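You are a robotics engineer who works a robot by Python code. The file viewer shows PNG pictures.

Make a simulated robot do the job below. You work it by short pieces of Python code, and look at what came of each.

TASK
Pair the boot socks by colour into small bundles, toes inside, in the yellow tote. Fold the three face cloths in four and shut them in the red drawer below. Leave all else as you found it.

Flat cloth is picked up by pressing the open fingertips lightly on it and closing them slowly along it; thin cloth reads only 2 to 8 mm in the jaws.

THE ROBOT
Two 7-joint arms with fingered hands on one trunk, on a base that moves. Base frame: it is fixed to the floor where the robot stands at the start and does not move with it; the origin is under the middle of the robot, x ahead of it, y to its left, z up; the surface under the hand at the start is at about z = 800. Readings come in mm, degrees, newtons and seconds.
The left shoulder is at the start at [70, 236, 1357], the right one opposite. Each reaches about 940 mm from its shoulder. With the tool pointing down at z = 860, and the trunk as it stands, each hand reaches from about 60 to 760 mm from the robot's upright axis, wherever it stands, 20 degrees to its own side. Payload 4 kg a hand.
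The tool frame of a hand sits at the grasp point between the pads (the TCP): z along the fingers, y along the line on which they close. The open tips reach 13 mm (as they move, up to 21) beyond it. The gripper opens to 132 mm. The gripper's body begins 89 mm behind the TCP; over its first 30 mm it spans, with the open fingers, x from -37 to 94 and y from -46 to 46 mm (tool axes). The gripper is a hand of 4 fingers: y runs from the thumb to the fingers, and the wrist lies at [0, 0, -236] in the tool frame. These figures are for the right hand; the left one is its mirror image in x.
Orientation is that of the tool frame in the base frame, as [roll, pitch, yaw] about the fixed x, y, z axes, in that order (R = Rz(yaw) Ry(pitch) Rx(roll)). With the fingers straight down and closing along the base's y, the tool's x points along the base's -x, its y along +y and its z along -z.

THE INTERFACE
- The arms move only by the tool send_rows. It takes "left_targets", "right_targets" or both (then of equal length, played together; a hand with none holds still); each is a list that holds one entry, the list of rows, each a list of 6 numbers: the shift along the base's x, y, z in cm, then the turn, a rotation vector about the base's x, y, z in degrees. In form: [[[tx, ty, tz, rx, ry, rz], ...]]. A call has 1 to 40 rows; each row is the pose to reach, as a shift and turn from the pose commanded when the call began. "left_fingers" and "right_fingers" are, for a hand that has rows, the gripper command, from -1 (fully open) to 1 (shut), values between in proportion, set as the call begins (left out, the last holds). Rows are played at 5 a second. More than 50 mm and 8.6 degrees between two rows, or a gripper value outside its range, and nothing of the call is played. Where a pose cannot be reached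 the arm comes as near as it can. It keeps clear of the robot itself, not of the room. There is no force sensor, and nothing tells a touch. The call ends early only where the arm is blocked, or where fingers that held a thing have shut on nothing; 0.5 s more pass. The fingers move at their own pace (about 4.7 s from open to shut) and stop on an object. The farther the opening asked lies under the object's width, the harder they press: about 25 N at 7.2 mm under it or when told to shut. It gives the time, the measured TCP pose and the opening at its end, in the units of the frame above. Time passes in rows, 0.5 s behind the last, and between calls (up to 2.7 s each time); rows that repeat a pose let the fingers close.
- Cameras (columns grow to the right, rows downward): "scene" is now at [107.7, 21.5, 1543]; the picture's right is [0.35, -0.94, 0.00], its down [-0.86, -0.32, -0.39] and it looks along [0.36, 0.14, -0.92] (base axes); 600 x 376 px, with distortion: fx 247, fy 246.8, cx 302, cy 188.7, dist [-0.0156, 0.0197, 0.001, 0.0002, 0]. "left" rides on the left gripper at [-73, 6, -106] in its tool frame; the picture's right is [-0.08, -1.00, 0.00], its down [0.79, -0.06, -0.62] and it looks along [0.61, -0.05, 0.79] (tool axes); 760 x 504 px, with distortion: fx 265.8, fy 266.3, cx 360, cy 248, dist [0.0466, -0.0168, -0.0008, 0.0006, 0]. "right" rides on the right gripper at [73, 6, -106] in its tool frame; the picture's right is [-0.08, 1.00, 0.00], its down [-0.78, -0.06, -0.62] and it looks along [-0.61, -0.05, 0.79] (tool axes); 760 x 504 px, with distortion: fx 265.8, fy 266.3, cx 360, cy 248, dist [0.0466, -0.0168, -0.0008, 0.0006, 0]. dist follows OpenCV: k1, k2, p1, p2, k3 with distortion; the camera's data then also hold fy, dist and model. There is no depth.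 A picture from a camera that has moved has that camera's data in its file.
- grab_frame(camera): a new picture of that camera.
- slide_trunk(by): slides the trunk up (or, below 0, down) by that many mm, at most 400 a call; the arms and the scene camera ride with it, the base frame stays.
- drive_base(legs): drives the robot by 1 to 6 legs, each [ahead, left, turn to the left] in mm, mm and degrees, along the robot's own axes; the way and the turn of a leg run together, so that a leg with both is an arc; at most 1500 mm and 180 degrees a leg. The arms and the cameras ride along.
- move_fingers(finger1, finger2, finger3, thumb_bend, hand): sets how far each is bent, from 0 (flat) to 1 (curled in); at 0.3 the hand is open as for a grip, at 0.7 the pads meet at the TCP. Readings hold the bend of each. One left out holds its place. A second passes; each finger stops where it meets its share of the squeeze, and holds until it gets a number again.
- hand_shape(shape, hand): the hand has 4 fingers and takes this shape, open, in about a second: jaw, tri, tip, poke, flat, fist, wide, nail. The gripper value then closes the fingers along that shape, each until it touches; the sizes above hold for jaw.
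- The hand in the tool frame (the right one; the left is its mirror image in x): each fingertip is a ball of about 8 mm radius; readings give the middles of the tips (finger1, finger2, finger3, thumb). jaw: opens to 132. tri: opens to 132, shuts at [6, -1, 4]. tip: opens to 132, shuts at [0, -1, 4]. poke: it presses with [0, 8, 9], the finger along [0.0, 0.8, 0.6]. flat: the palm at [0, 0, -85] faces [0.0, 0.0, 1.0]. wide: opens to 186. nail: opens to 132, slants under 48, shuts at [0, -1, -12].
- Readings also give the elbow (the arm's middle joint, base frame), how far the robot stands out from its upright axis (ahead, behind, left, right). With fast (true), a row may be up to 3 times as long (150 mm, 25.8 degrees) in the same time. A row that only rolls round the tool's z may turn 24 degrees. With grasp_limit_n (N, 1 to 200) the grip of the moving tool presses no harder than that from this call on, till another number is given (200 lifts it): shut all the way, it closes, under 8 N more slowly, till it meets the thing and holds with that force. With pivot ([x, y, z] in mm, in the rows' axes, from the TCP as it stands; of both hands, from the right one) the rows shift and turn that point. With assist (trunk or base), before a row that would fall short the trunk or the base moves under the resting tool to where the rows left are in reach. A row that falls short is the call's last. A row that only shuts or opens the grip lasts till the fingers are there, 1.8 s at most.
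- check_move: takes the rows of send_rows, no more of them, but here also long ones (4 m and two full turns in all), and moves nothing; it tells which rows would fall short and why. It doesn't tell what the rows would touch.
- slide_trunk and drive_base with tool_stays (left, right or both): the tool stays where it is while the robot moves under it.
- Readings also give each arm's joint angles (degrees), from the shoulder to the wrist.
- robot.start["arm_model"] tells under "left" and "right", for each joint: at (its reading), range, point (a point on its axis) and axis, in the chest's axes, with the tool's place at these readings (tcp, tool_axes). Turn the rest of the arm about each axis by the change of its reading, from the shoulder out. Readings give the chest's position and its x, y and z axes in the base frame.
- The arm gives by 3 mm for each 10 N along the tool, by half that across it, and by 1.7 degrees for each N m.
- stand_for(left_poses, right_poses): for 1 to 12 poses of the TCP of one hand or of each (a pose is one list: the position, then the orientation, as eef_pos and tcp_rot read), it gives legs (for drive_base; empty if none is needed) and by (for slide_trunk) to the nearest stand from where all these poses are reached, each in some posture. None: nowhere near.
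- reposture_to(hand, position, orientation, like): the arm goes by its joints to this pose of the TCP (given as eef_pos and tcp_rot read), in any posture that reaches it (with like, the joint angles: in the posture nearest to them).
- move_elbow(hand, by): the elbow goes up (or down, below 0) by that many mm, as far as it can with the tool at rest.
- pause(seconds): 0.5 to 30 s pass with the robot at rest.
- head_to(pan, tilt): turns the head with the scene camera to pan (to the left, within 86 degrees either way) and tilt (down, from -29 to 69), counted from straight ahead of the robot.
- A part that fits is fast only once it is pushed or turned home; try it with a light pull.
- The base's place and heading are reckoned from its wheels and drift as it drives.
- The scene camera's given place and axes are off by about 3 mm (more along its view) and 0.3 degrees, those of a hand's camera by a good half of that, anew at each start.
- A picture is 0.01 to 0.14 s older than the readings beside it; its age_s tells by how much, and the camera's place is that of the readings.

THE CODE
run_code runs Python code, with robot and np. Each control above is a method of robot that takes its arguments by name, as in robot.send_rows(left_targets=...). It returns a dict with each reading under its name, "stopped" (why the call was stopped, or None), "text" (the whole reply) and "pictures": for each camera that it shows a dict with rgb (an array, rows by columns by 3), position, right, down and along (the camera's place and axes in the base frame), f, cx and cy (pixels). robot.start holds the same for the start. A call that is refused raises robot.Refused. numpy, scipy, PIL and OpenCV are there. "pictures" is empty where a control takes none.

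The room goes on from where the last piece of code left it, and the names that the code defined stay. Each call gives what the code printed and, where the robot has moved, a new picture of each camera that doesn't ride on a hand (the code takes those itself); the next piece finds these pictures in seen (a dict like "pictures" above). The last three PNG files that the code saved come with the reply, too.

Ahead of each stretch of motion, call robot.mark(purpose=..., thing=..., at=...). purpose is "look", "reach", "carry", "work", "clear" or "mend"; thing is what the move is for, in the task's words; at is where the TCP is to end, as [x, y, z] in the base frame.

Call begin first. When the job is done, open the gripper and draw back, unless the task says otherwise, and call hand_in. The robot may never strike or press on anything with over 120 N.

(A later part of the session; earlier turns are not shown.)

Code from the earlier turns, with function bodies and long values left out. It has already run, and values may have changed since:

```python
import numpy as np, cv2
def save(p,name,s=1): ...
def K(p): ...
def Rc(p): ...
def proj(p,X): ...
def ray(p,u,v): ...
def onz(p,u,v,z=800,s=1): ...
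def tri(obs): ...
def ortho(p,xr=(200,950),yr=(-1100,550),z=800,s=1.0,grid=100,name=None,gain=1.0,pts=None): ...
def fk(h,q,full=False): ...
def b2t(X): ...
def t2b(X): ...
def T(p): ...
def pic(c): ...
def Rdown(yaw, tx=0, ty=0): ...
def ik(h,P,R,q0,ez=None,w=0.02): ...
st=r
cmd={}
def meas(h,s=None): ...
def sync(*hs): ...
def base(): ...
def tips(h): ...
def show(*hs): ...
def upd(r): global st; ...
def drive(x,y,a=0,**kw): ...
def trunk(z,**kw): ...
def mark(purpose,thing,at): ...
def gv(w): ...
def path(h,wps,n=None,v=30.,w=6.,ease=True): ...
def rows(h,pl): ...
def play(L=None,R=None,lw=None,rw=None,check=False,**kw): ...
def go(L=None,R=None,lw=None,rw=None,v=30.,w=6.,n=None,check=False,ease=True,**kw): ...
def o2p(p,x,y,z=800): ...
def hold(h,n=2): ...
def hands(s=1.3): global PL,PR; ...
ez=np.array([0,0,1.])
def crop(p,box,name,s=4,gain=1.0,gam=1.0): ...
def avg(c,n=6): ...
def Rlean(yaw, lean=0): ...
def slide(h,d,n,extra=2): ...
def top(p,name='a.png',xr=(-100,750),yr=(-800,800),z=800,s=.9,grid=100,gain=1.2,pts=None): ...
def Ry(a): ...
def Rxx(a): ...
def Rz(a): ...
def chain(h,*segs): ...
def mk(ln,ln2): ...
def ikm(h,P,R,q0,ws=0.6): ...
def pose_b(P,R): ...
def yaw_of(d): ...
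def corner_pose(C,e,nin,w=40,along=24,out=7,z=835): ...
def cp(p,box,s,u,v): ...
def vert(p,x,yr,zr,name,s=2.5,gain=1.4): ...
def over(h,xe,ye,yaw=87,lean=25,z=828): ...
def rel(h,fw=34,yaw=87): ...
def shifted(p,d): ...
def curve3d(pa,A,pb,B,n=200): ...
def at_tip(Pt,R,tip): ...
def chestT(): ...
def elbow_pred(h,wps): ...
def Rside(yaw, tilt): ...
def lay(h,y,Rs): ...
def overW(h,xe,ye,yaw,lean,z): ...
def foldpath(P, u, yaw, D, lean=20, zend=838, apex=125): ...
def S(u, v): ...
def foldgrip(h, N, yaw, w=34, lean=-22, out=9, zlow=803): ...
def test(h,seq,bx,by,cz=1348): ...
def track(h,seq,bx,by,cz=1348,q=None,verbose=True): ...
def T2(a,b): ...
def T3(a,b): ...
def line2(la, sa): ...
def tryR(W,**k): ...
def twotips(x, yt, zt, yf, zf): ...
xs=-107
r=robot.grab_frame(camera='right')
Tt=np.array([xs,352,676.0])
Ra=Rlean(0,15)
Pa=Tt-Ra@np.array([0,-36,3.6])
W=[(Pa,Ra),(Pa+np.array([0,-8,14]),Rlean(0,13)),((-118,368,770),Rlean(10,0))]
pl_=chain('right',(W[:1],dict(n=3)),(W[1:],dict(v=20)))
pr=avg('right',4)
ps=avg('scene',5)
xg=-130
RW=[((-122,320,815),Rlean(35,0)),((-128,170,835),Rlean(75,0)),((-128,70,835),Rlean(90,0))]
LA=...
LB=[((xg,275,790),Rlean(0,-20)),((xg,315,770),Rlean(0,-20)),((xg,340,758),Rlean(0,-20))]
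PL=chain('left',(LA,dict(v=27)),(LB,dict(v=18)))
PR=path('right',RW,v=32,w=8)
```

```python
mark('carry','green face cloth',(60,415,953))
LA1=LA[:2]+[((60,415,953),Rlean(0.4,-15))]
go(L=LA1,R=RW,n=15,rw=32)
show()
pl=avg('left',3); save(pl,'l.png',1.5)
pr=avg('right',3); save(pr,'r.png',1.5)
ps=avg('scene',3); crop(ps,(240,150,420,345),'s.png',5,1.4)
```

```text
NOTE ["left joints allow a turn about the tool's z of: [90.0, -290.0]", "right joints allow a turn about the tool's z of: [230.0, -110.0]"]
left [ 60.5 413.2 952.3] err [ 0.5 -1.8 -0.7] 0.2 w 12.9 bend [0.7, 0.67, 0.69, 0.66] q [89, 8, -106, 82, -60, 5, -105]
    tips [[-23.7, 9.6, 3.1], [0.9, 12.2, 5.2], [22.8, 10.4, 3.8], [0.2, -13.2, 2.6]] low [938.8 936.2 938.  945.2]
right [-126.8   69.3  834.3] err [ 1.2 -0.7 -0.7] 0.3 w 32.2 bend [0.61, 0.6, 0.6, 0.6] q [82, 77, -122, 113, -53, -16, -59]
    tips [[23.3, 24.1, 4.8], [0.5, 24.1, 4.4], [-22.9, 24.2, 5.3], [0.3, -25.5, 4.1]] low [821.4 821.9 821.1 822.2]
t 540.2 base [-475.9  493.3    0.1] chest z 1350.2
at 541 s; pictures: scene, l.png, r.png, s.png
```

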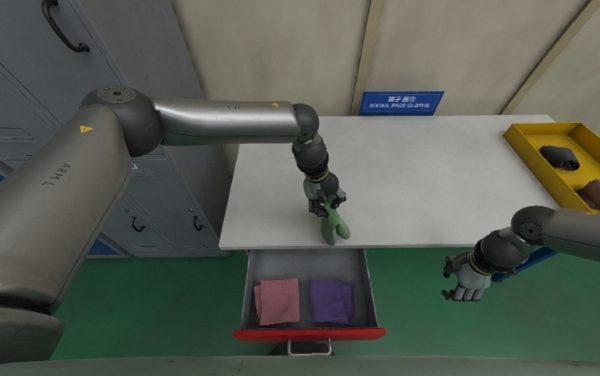

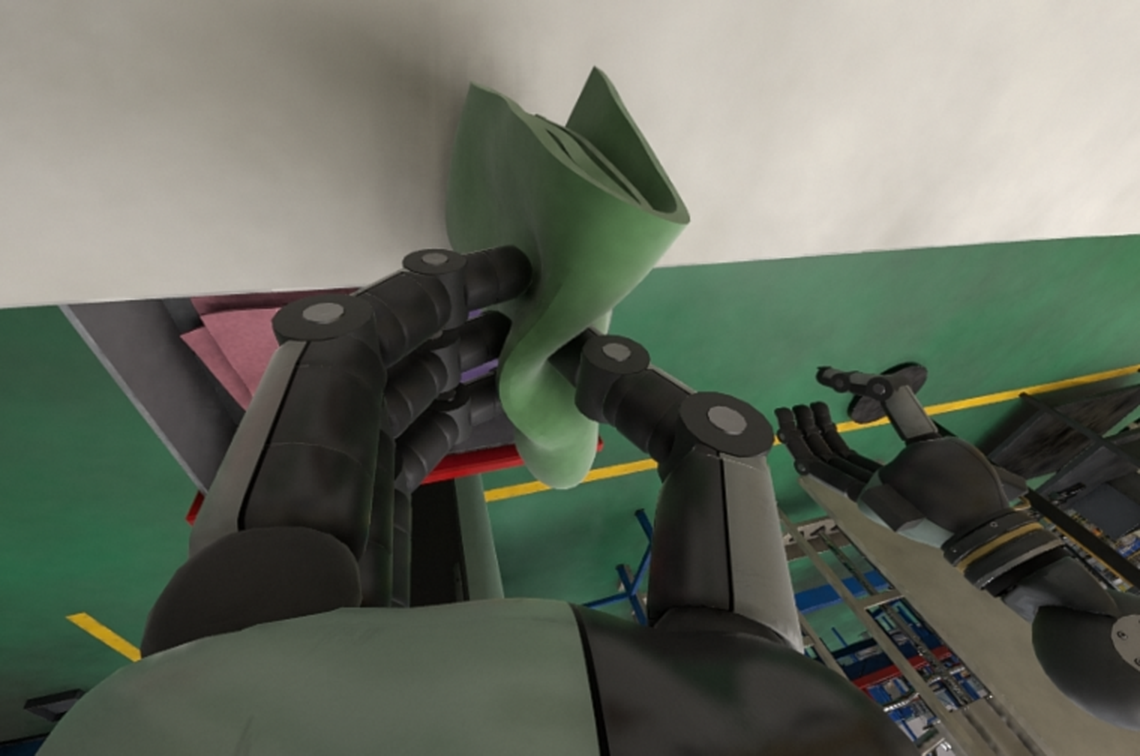

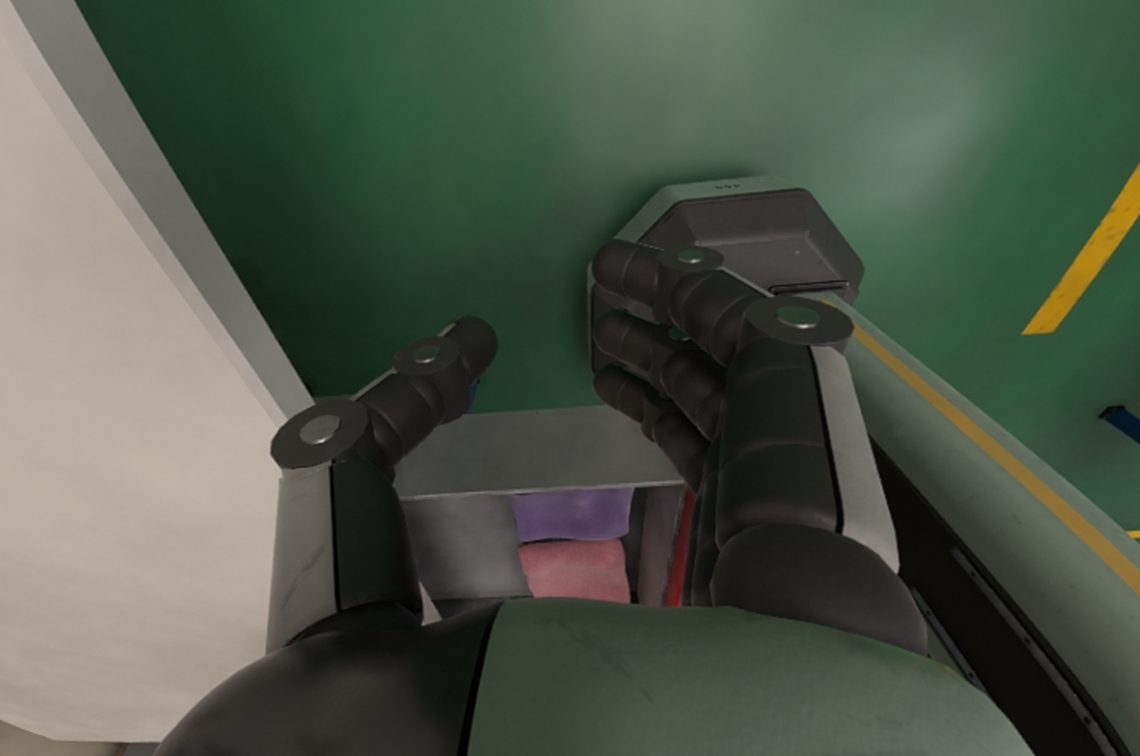

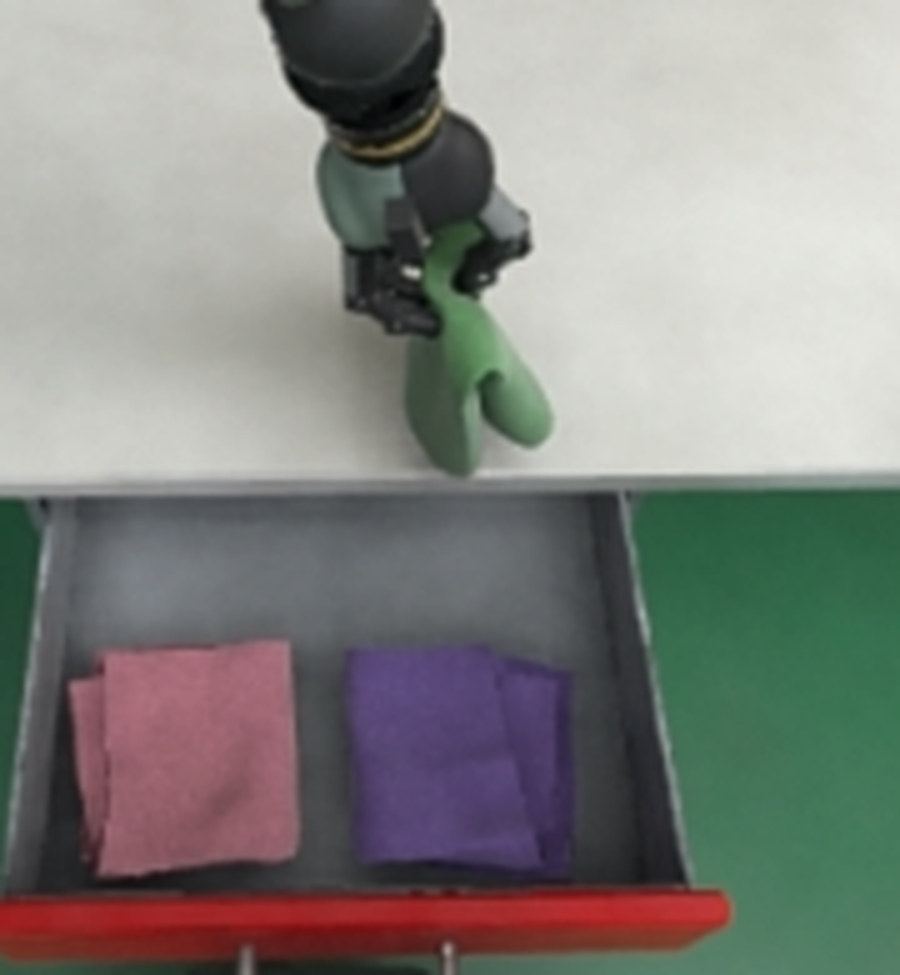

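```python
xs=-106
P0_,R0_,w0,l0=twotips(xs,333,674.8,438,681.2); print(P0_,w0,l0)
mark('mend','purple face cloth',P0_)
W=[((-126,190,830),Rlean(68,0)),((-116,330,795),Rlean(22,2)),(P0_+ez*34,R0_)]
pl_=chain('right',(W,dict(v=34,w=9)),([(P0_,R0_)],dict(n=4)))
print(len(pl_))
if play(R=pl_,check=True): play(R=pl_,rw=w0)
show(); print(tips('right'))
pr=avg('right',3); save(pr,'r.png',1.6)
```

```text
[-106.   385.6  682.9] 87.69486679491543 4.500000000000348
19
every row is in reach
NOTE ["right joints allow a turn about the tool's z of: [280.0, -250.0]"]
left [ 60.4 414.5 952.5] err [ 0.4 -0.5 -0.5] 0.2 w 12.9 bend [0.7, 0.67, 0.69, 0.66] q [89, 8, -106, 82, -60, 5, -104]
    tips [[-23.7, 9.6, 3.1], [0.9, 12.2, 5.2], [22.8, 10.4, 3.8], [0.2, -13.2, 2.6]] low [939.  936.3 938.2 945.4]
right [-104.9  386.2  683.3] err [1.1 0.6 0.4] 0.1 w 85.4 bend [0.44, 0.44, 0.44, 0.45] q [54, 27, -110, 89, -47, -28, 55]
    tips [[22.7, 51.1, 4.7], [0.3, 51.1, 4.7], [-23.2, 51.2, 4.5], [-0.3, -53.6, 4.1]] low [674.5 674.5 674.7 667.1]
t 545.0 base [-475.9  493.3    0.1] chest z 1350.9
[[-127.6  437.5  682.5]
 [-105.2  437.5  682.5]
 [ -81.7  437.6  682.7]
 [-104.7  333.1  675.1]]
at 545 s; pictures: scene, r.png
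```

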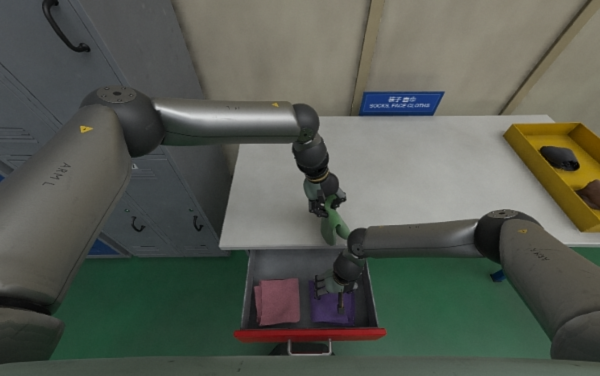

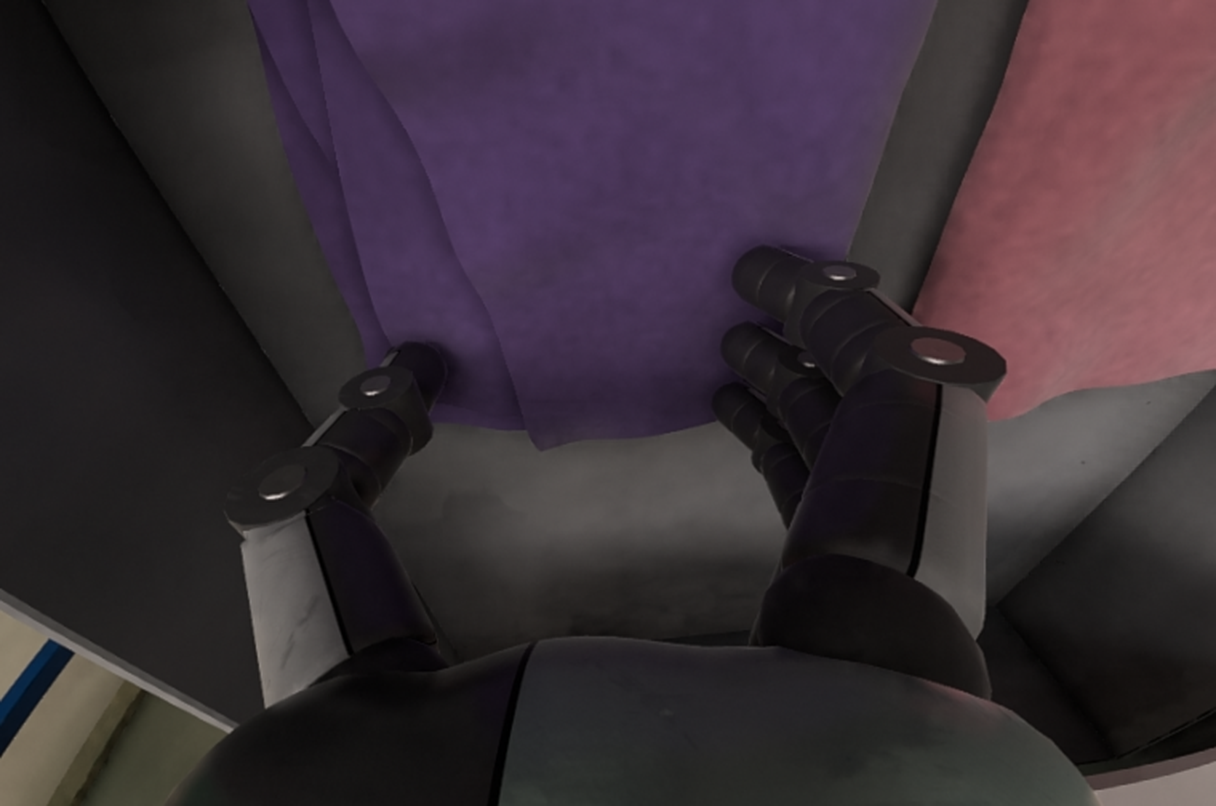

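```python
upd(robot.move_fingers(thumb_bend=0.69,hand='right'))
show(); print(tips('right'))
pr=avg('right',3); save(pr,'r.png',1.6); crop(pr,(230,130,480,360),'c.png',4,2.2)
ps=avg('scene',5); crop(ps,(240,235,390,345),'s.png',7,1.6)
```

```text
left [ 60.4 414.4 952.4] err [ 0.4 -0.6 -0.6] 0.2 w 12.9 bend [0.7, 0.67, 0.69, 0.66] q [89, 8, -106, 82, -60, 5, -104]
    tips [[-23.7, 9.6, 3.1], [0.9, 12.2, 5.2], [22.8, 10.4, 3.8], [0.2, -13.2, 2.6]] low [938.9 936.2 938.1 945.3]
right [-105.3  386.2  683.3] err [0.7 0.6 0.4] 0.1 w 54.2 bend [0.43, 0.44, 0.44, 0.69] q [54, 27, -110, 89, -47, -28, 55]
    tips [[22.7, 51.1, 4.7], [-0.6, 52.4, 5.2], [-22.9, 52.0, 4.8], [-0.2, -14.0, 3.6]] low [674.6 674.2 674.6 670.6]
t 546.1 base [-475.9  493.3    0.1] chest z 1350.8
[[-127.9  437.6  682.6]
 [-104.6  438.9  682.2]
 [ -82.3  438.4  682.6]
 [-105.1  372.5  678.6]]
at 546 s; pictures: scene, r.png, c.png, s.png
```

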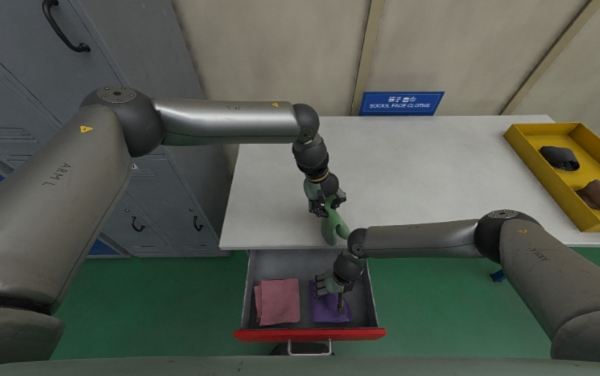

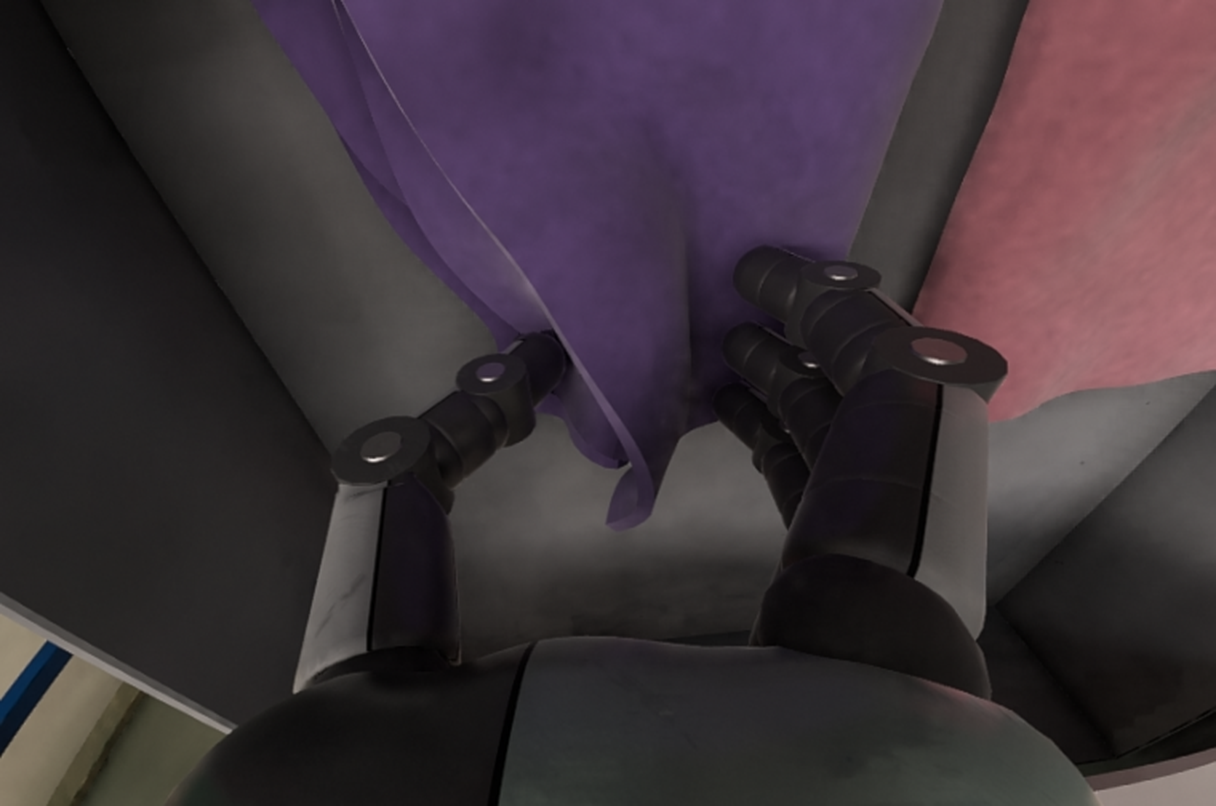

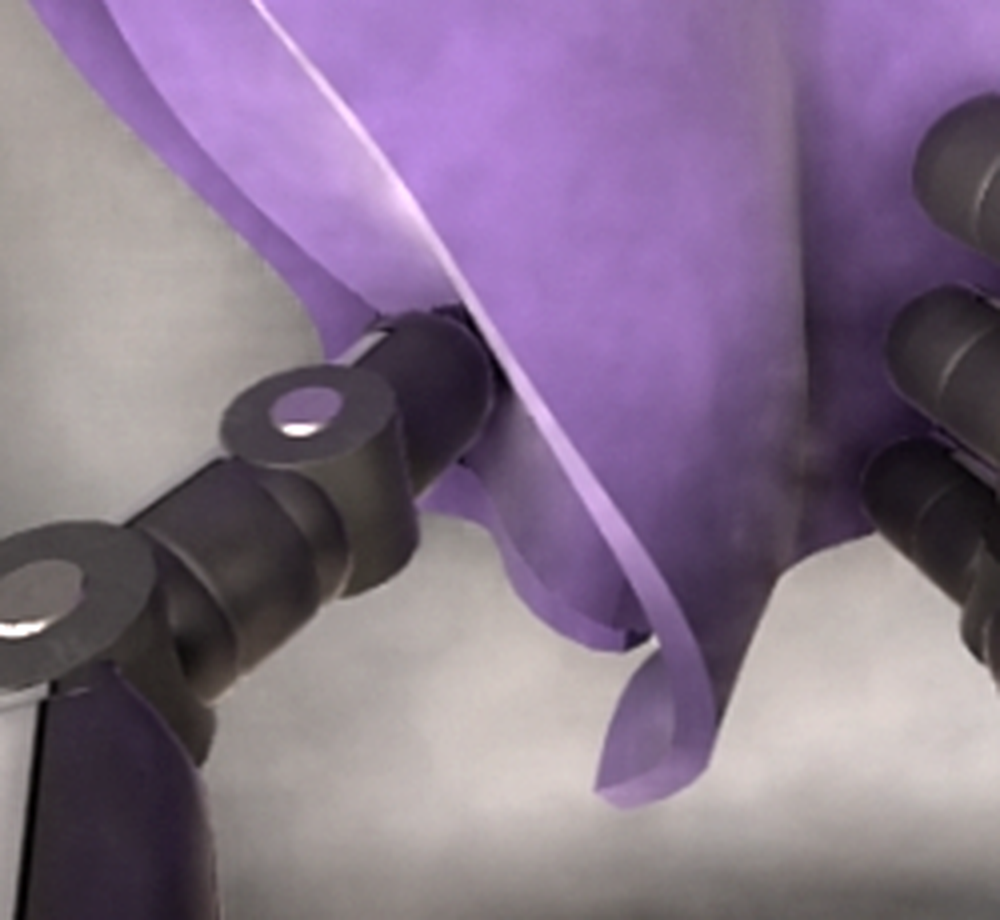

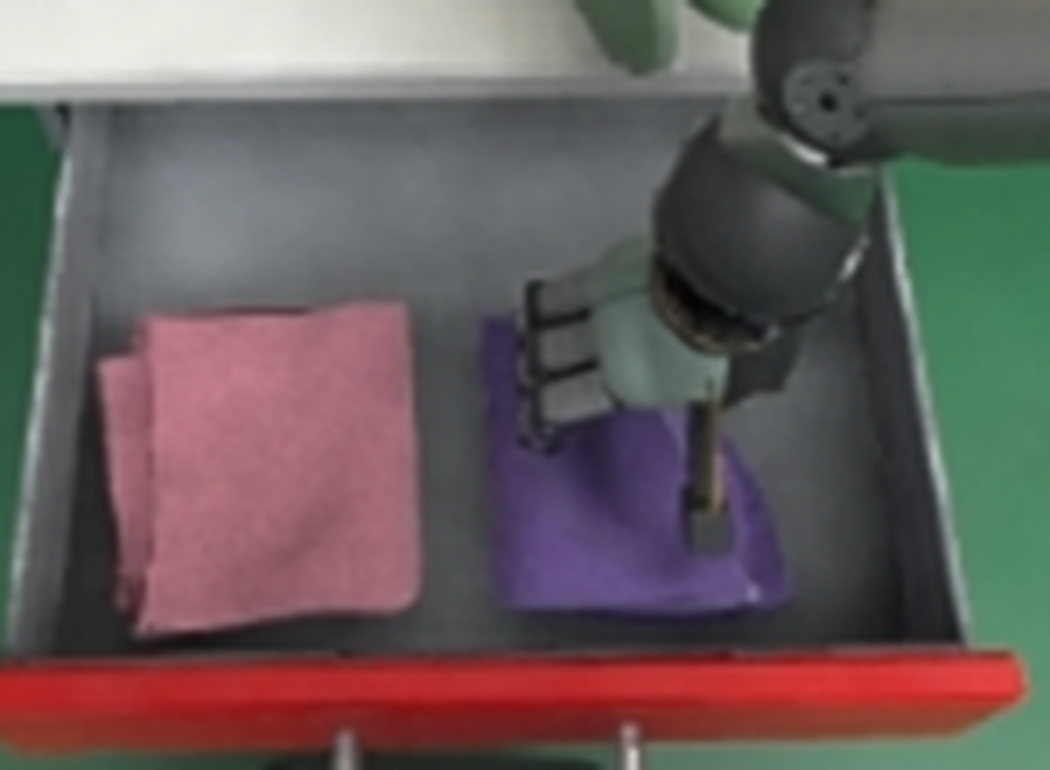

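```python
upd(robot.move_fingers(thumb_bend=0.75,hand='right'))
print(tips('right'))
Ft=np.array([xs,438,681.2]); Ra=Rlean(0,-4.5); Pa=Ft-Ra@np.array([0,52,5.2])
mark('mend','purple face cloth',Pa)
go(R=[(Pa,Ra)],n=3)
show(); print(tips('right'))
pr=avg('right',3); save(pr,'r.png',1.6); crop(pr,(230,130,480,360),'c.png',4,2.2)
ps=avg('scene',5); crop(ps,(240,235,390,345),'s.png',7,1.6)
```

```text
[[-127.9  437.7  682.5]
 [-104.6  439.   682.1]
 [ -82.3  438.5  682.5]
 [-104.8  384.4  682.5]]
NOTE ["right joints allow a turn about the tool's z of: [300.0, -260.0]"]
left [ 60.4 414.6 952.4] err [ 0.4 -0.4 -0.6] 0.2 w 12.9 bend [0.7, 0.67, 0.69, 0.66] q [89, 8, -106, 82, -60, 5, -104]
    tips [[-23.7, 9.6, 3.1], [0.9, 12.2, 5.2], [22.8, 10.4, 3.8], [0.2, -13.2, 2.6]] low [938.9 936.2 938.1 945.3]
right [-104.9  386.8  690.1] err [ 1.1  0.3 -0.4] 0.3 w 43.8 bend [0.43, 0.43, 0.43, 0.75] q [55, 20, -109, 85, -60, -32, 64]
    tips [[22.7, 51.1, 4.7], [-0.6, 52.4, 5.2], [-22.9, 52.0, 4.8], [-0.5, -2.0, 0.5]] low [673.7 673.  673.3 681.7]
t 548.9 base [-475.9  493.3    0.1] chest z 1350.9
[[-127.6  437.4  681.7]
 [-104.3  438.7  681. ]
 [ -82.   438.3  681.3]
 [-104.4  384.8  689.7]]
at 549 s; pictures: scene, r.png, c.png, s.png
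```

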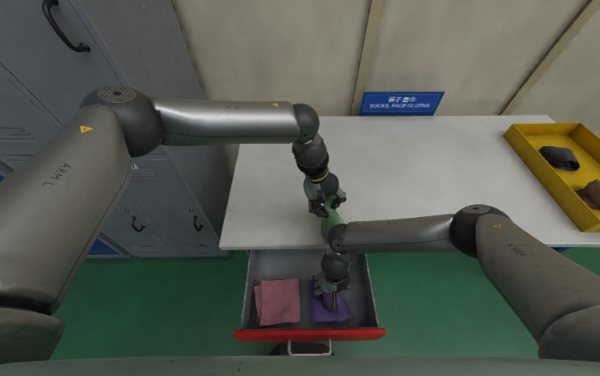

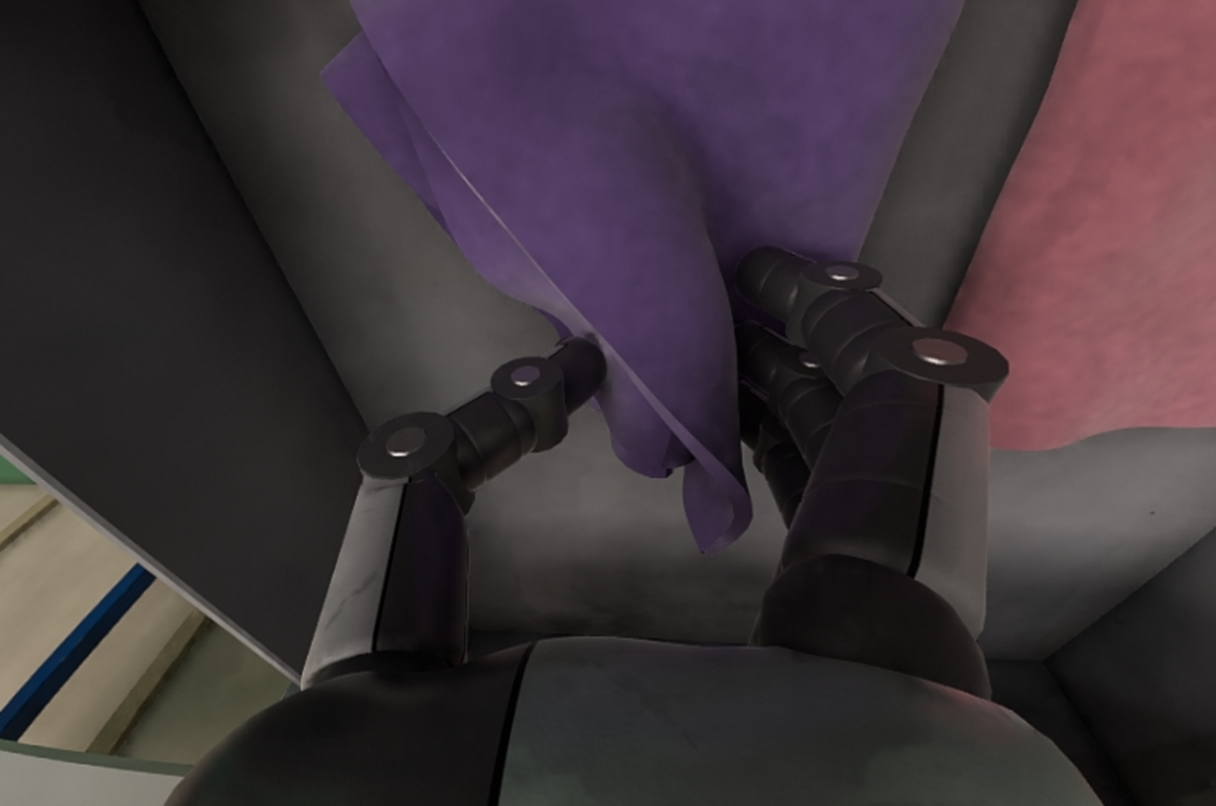

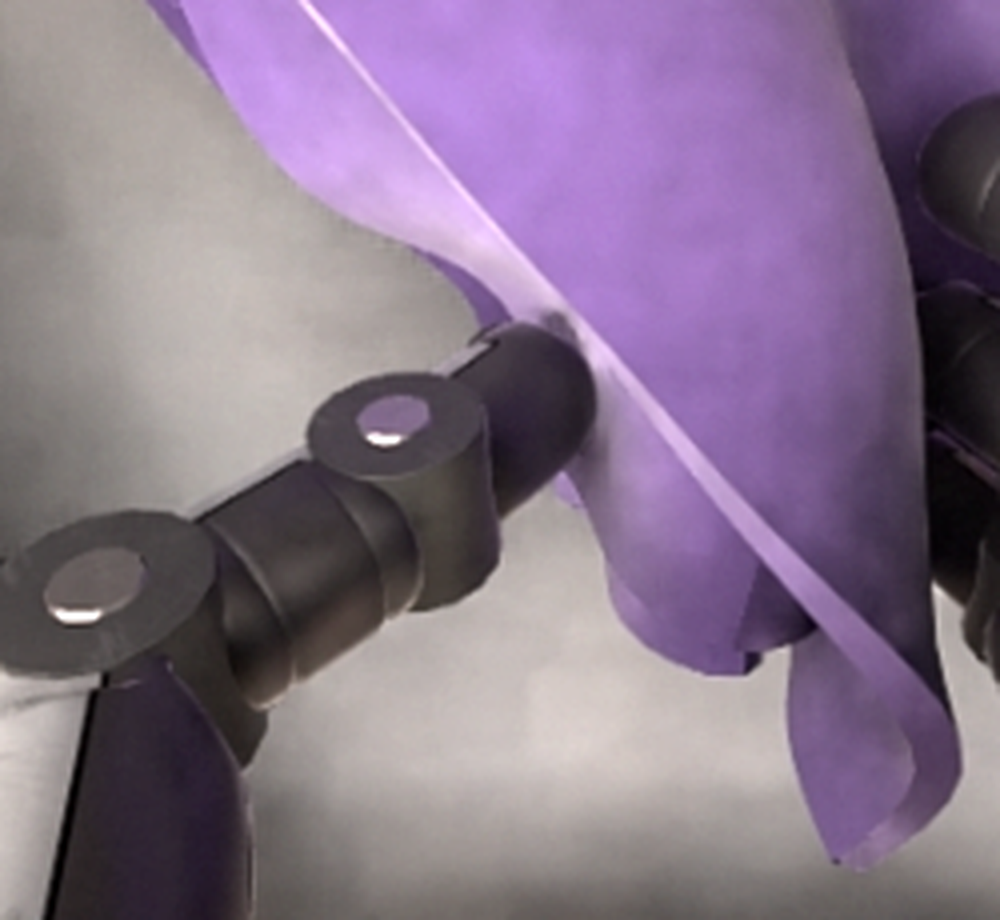

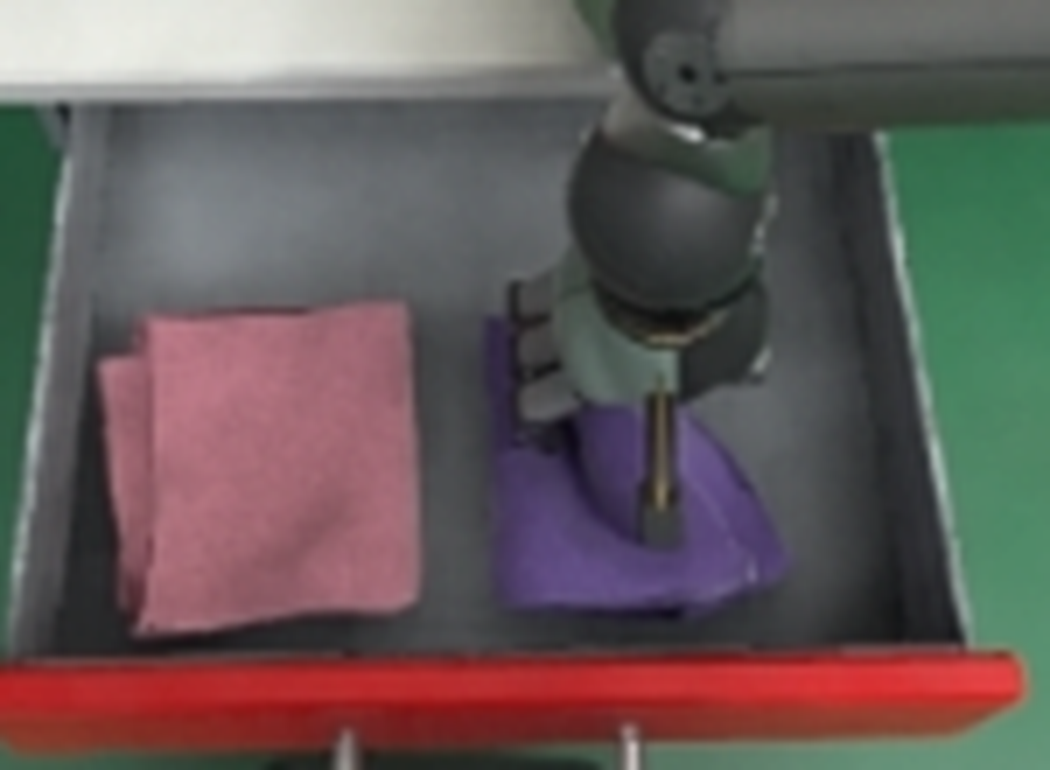

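```python
Ft=np.array([xs,438,682.0]); Ra=Rlean(0,-25); Pa=Ft-Ra@np.array([0,52,5.2])
mark('mend','purple face cloth',Pa)
if go(R=[(Pa,Ra)],n=5,check=True): go(R=[(Pa,Ra)],n=5)
show(); print(tips('right'))
pr=avg('right',3); save(pr,'r.png',1.6); crop(pr,(230,130,480,360),'c.png',4,2.2)
ps=avg('scene',5); crop(ps,(240,235,390,345),'s.png',7,1.6)
```

```text
every row is in reach
NOTE ["right joints allow a turn about the tool's z of: [90.0, -270.0]"]
left [ 60.3 415.4 952.6] err [ 0.3  0.4 -0.4] 0.2 w 12.9 bend [0.7, 0.67, 0.69, 0.66] q [89, 8, -106, 82, -60, 5, -104]
    tips [[-23.7, 9.6, 3.1], [0.9, 12.2, 5.2], [22.8, 10.4, 3.8], [0.2, -13.2, 2.6]] low [939.1 936.4 938.3 945.5]
right [-105.   393.8  708.7] err [1.  0.7 0. ] 0.2 w 43.8 bend [0.43, 0.43, 0.43, 0.75] q [58, -2, -119, 68, -80, -26, 83]
    tips [[22.7, 51.1, 4.7], [-0.6, 52.4, 5.2], [-22.9, 52.0, 4.8], [0.0, -0.8, -1.5]] low [674.7 673.8 674.3 702.4]
t 550.7 base [-475.9  493.3    0.1] chest z 1351.6
[[-127.6  438.1  682.7]
 [-104.3  439.1  681.8]
 [ -82.   438.8  682.3]
 [-105.   393.7  710.4]]
at 551 s; pictures: scene, r.png, c.png, s.png
```

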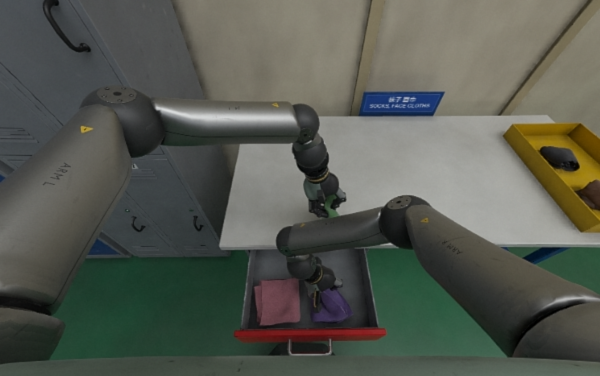

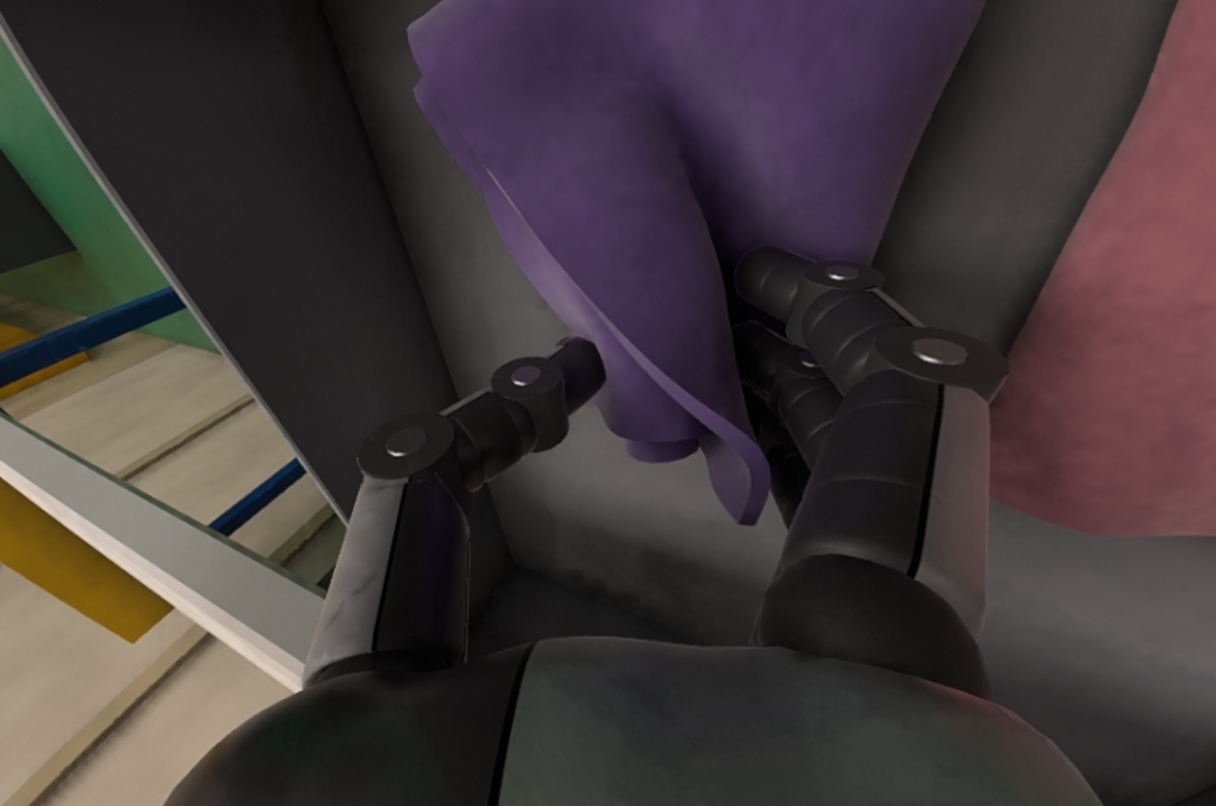

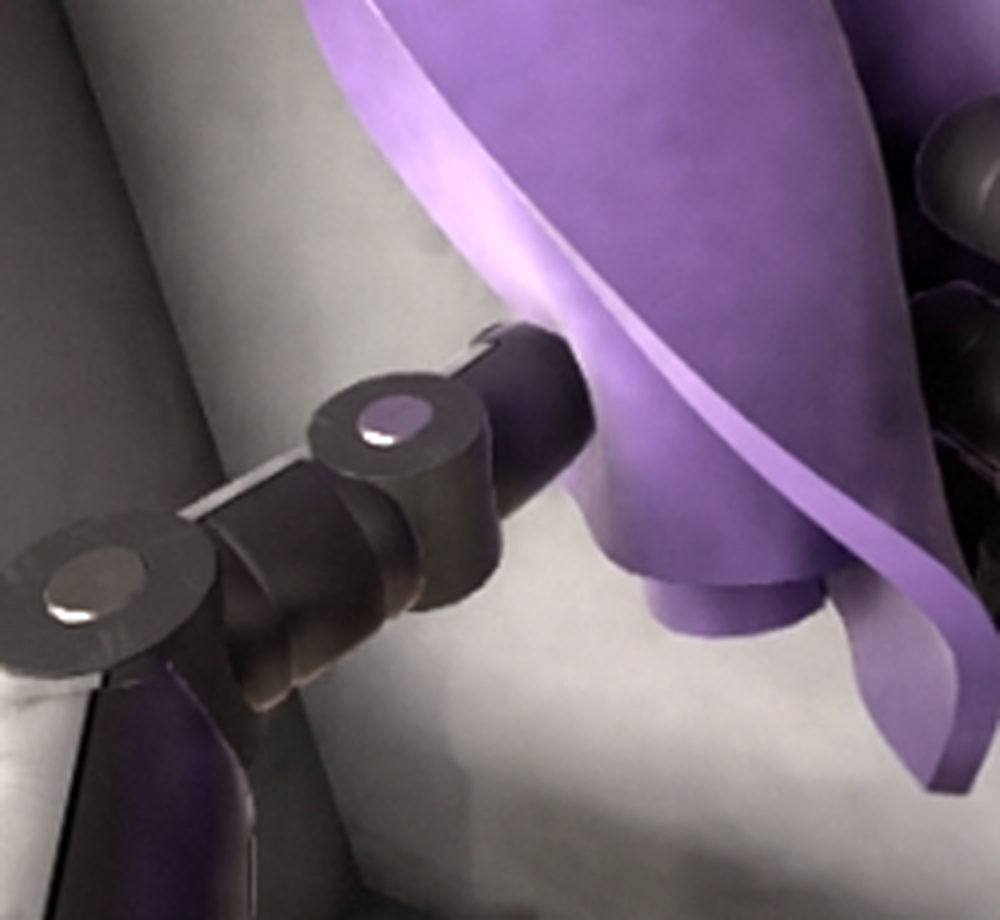

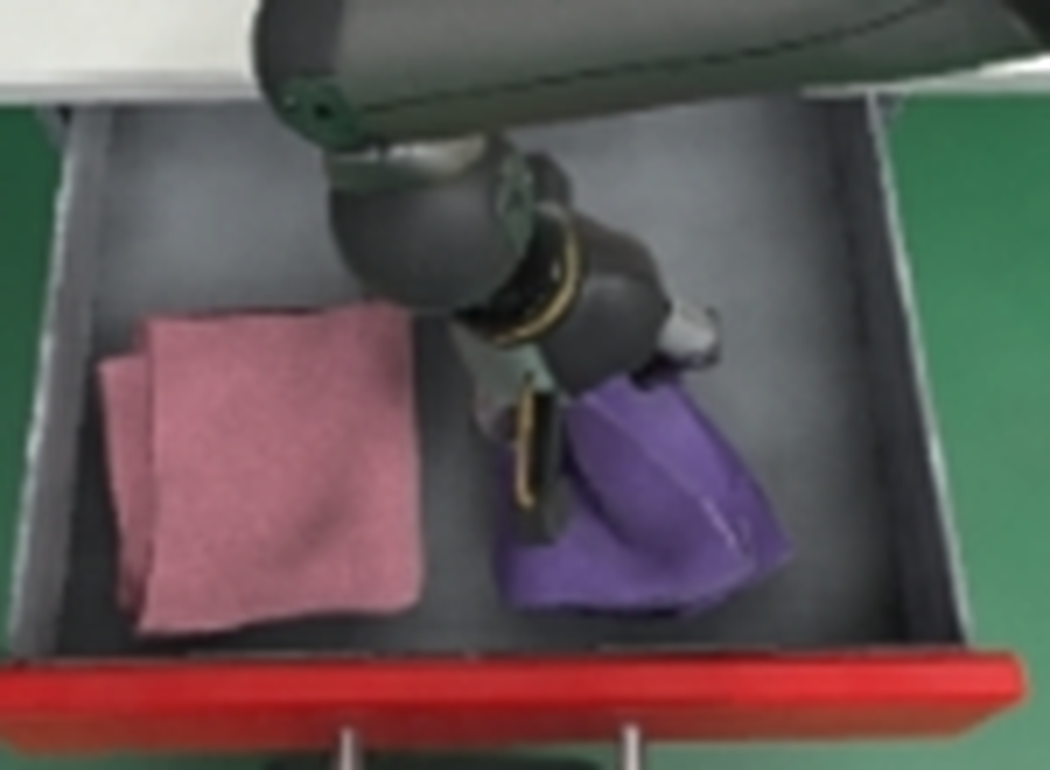

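```python
upd(robot.move_fingers(thumb_bend=0.6,hand='right'))
print(tips('right'))
pr=avg('right',3); save(pr,'r.png',1.6)
ps=avg('scene',5); crop(ps,(240,235,390,345),'s.png',7,1.6)
```

```text
[[-127.5  438.1  682.7]
 [-104.2  439.   681.7]
 [ -81.9  438.7  682.3]
 [-105.2  368.5  715.6]]
at 552 s; pictures: scene, r.png, s.png
```

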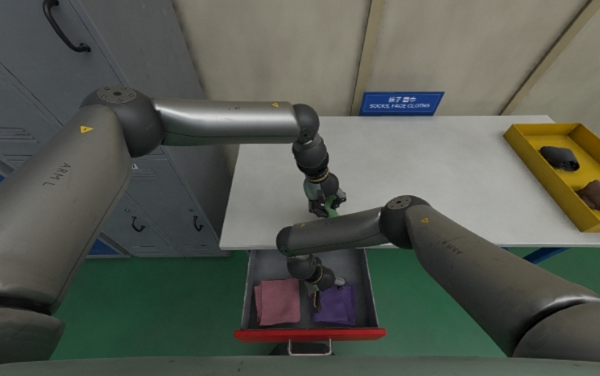

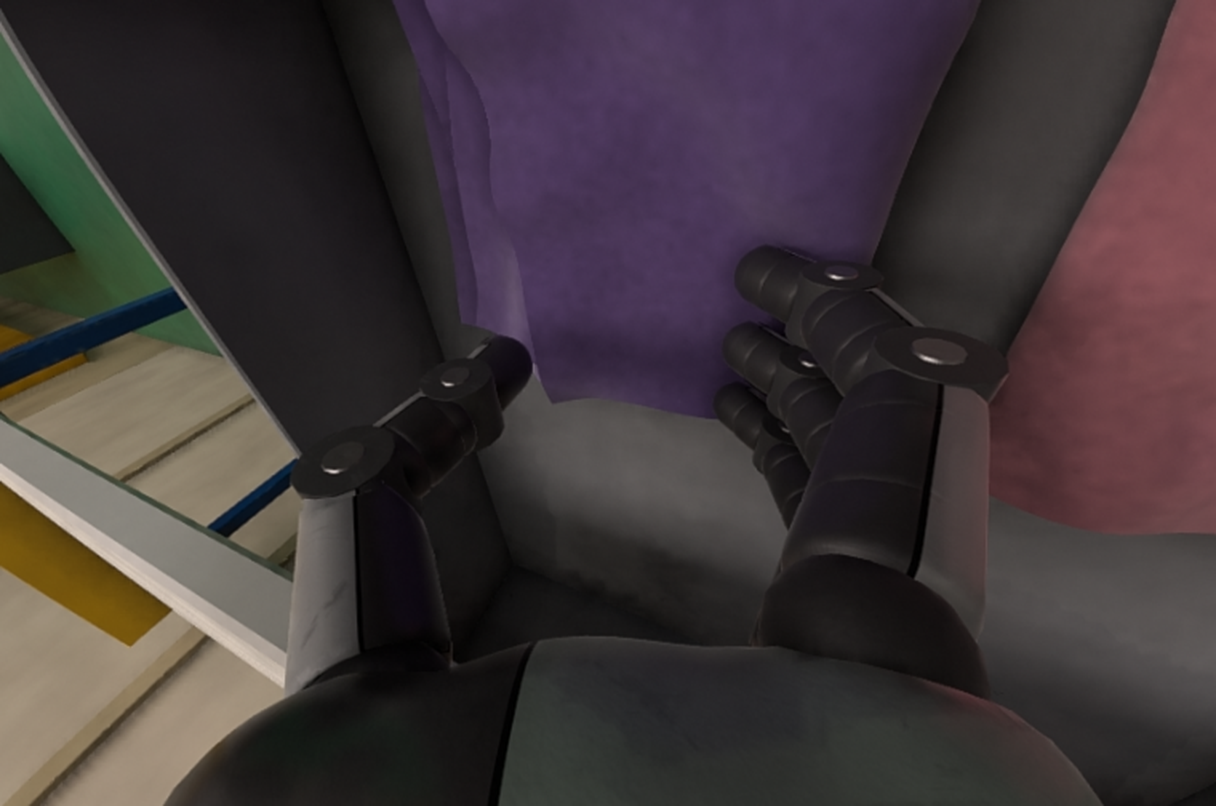

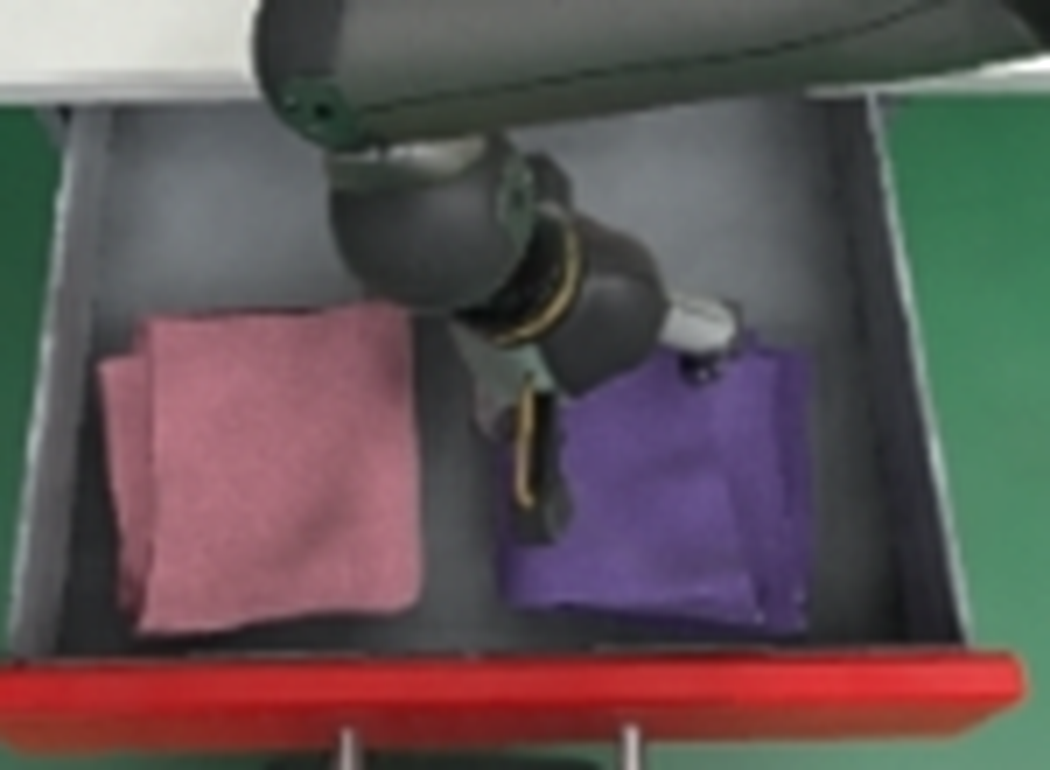

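```python
print(st['right_fingertips'],st['right_bend'])
xs=-101
tt=np.array(st['right_fingertips'][3]); ff=np.array([0,32.7,5.6])
best=min(np.arange(0,16,.1),key=lambda l:abs((Rlean(0,l)@(ff-tt))[2]-8.3)); Ra=Rlean(0,best)
Pa=np.array([xs,330,675.0])-Ra@tt; print(best,Pa,Pa+Ra@ff)
mark('mend','purple face cloth',Pa)
W=[(cmd['right'][0]+np.array([0,-4,14]),Rlean(0,-20)),(Pa+ez*22,Ra)]
if go(R=W,v=20,w=7,check=True): go(R=W,v=20,w=7)
upd(robot.move_fingers(finger1=0.2,finger2=0.55,finger3=0.2,hand='right'))
show(); print(tips('right'))
pr=avg('right',3); save(pr,'r.png',1.6)
top(pr,'a.png',(-200,-20),(280,480),z=672,s=4.5,grid=20,gain=2)
```

```text
[[22.7, 51.1, 4.7], [-0.6, 52.4, 5.2], [-22.9, 52.0, 4.8], [0.3, -25.8, 4.2]] [0.43, 0.43, 0.43, 0.61]
9.5 [-100.7  354.8  683.4] [-100.7  387.9  683.3]
every row is in reach
NOTE ["right joints allow a turn about the tool's z of: [260.0, -240.0]"]
left [ 60.5 414.5 952.6] err [ 0.5 -0.5 -0.4] 0.2 w 12.9 bend [0.7, 0.67, 0.69, 0.66] q [89, 8, -106, 82, -60, 5, -104]
    tips [[-23.7, 9.6, 3.1], [0.9, 12.2, 5.2], [22.8, 10.4, 3.8], [0.2, -13.2, 2.6]] low [939.1 936.4 938.3 945.5]
right [-99.4 354.2 705.1] err [ 1.3 -0.6 -0.3] 0.2 w 87.1 bend [0.3, 0.55, 0.32, 0.6] q [62, 34, -119, 95, -38, -21, 54]
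    tips [[22.8, 74.4, 4.2], [0.5, 33.1, 4.7], [-22.6, 71.8, 4.4], [0.1, -26.5, 3.8]] low [705.  697.8 704.3 689.1]
t 555.4 base [-475.9  493.3    0.1] chest z 1350.7
[[-122.2  428.3  713. ]
 [ -99.9  387.6  705.8]
 [ -76.8  425.8  712.3]
 [ -99.5  328.7  697.1]]
at 555 s; pictures: scene, r.png, a.png
```

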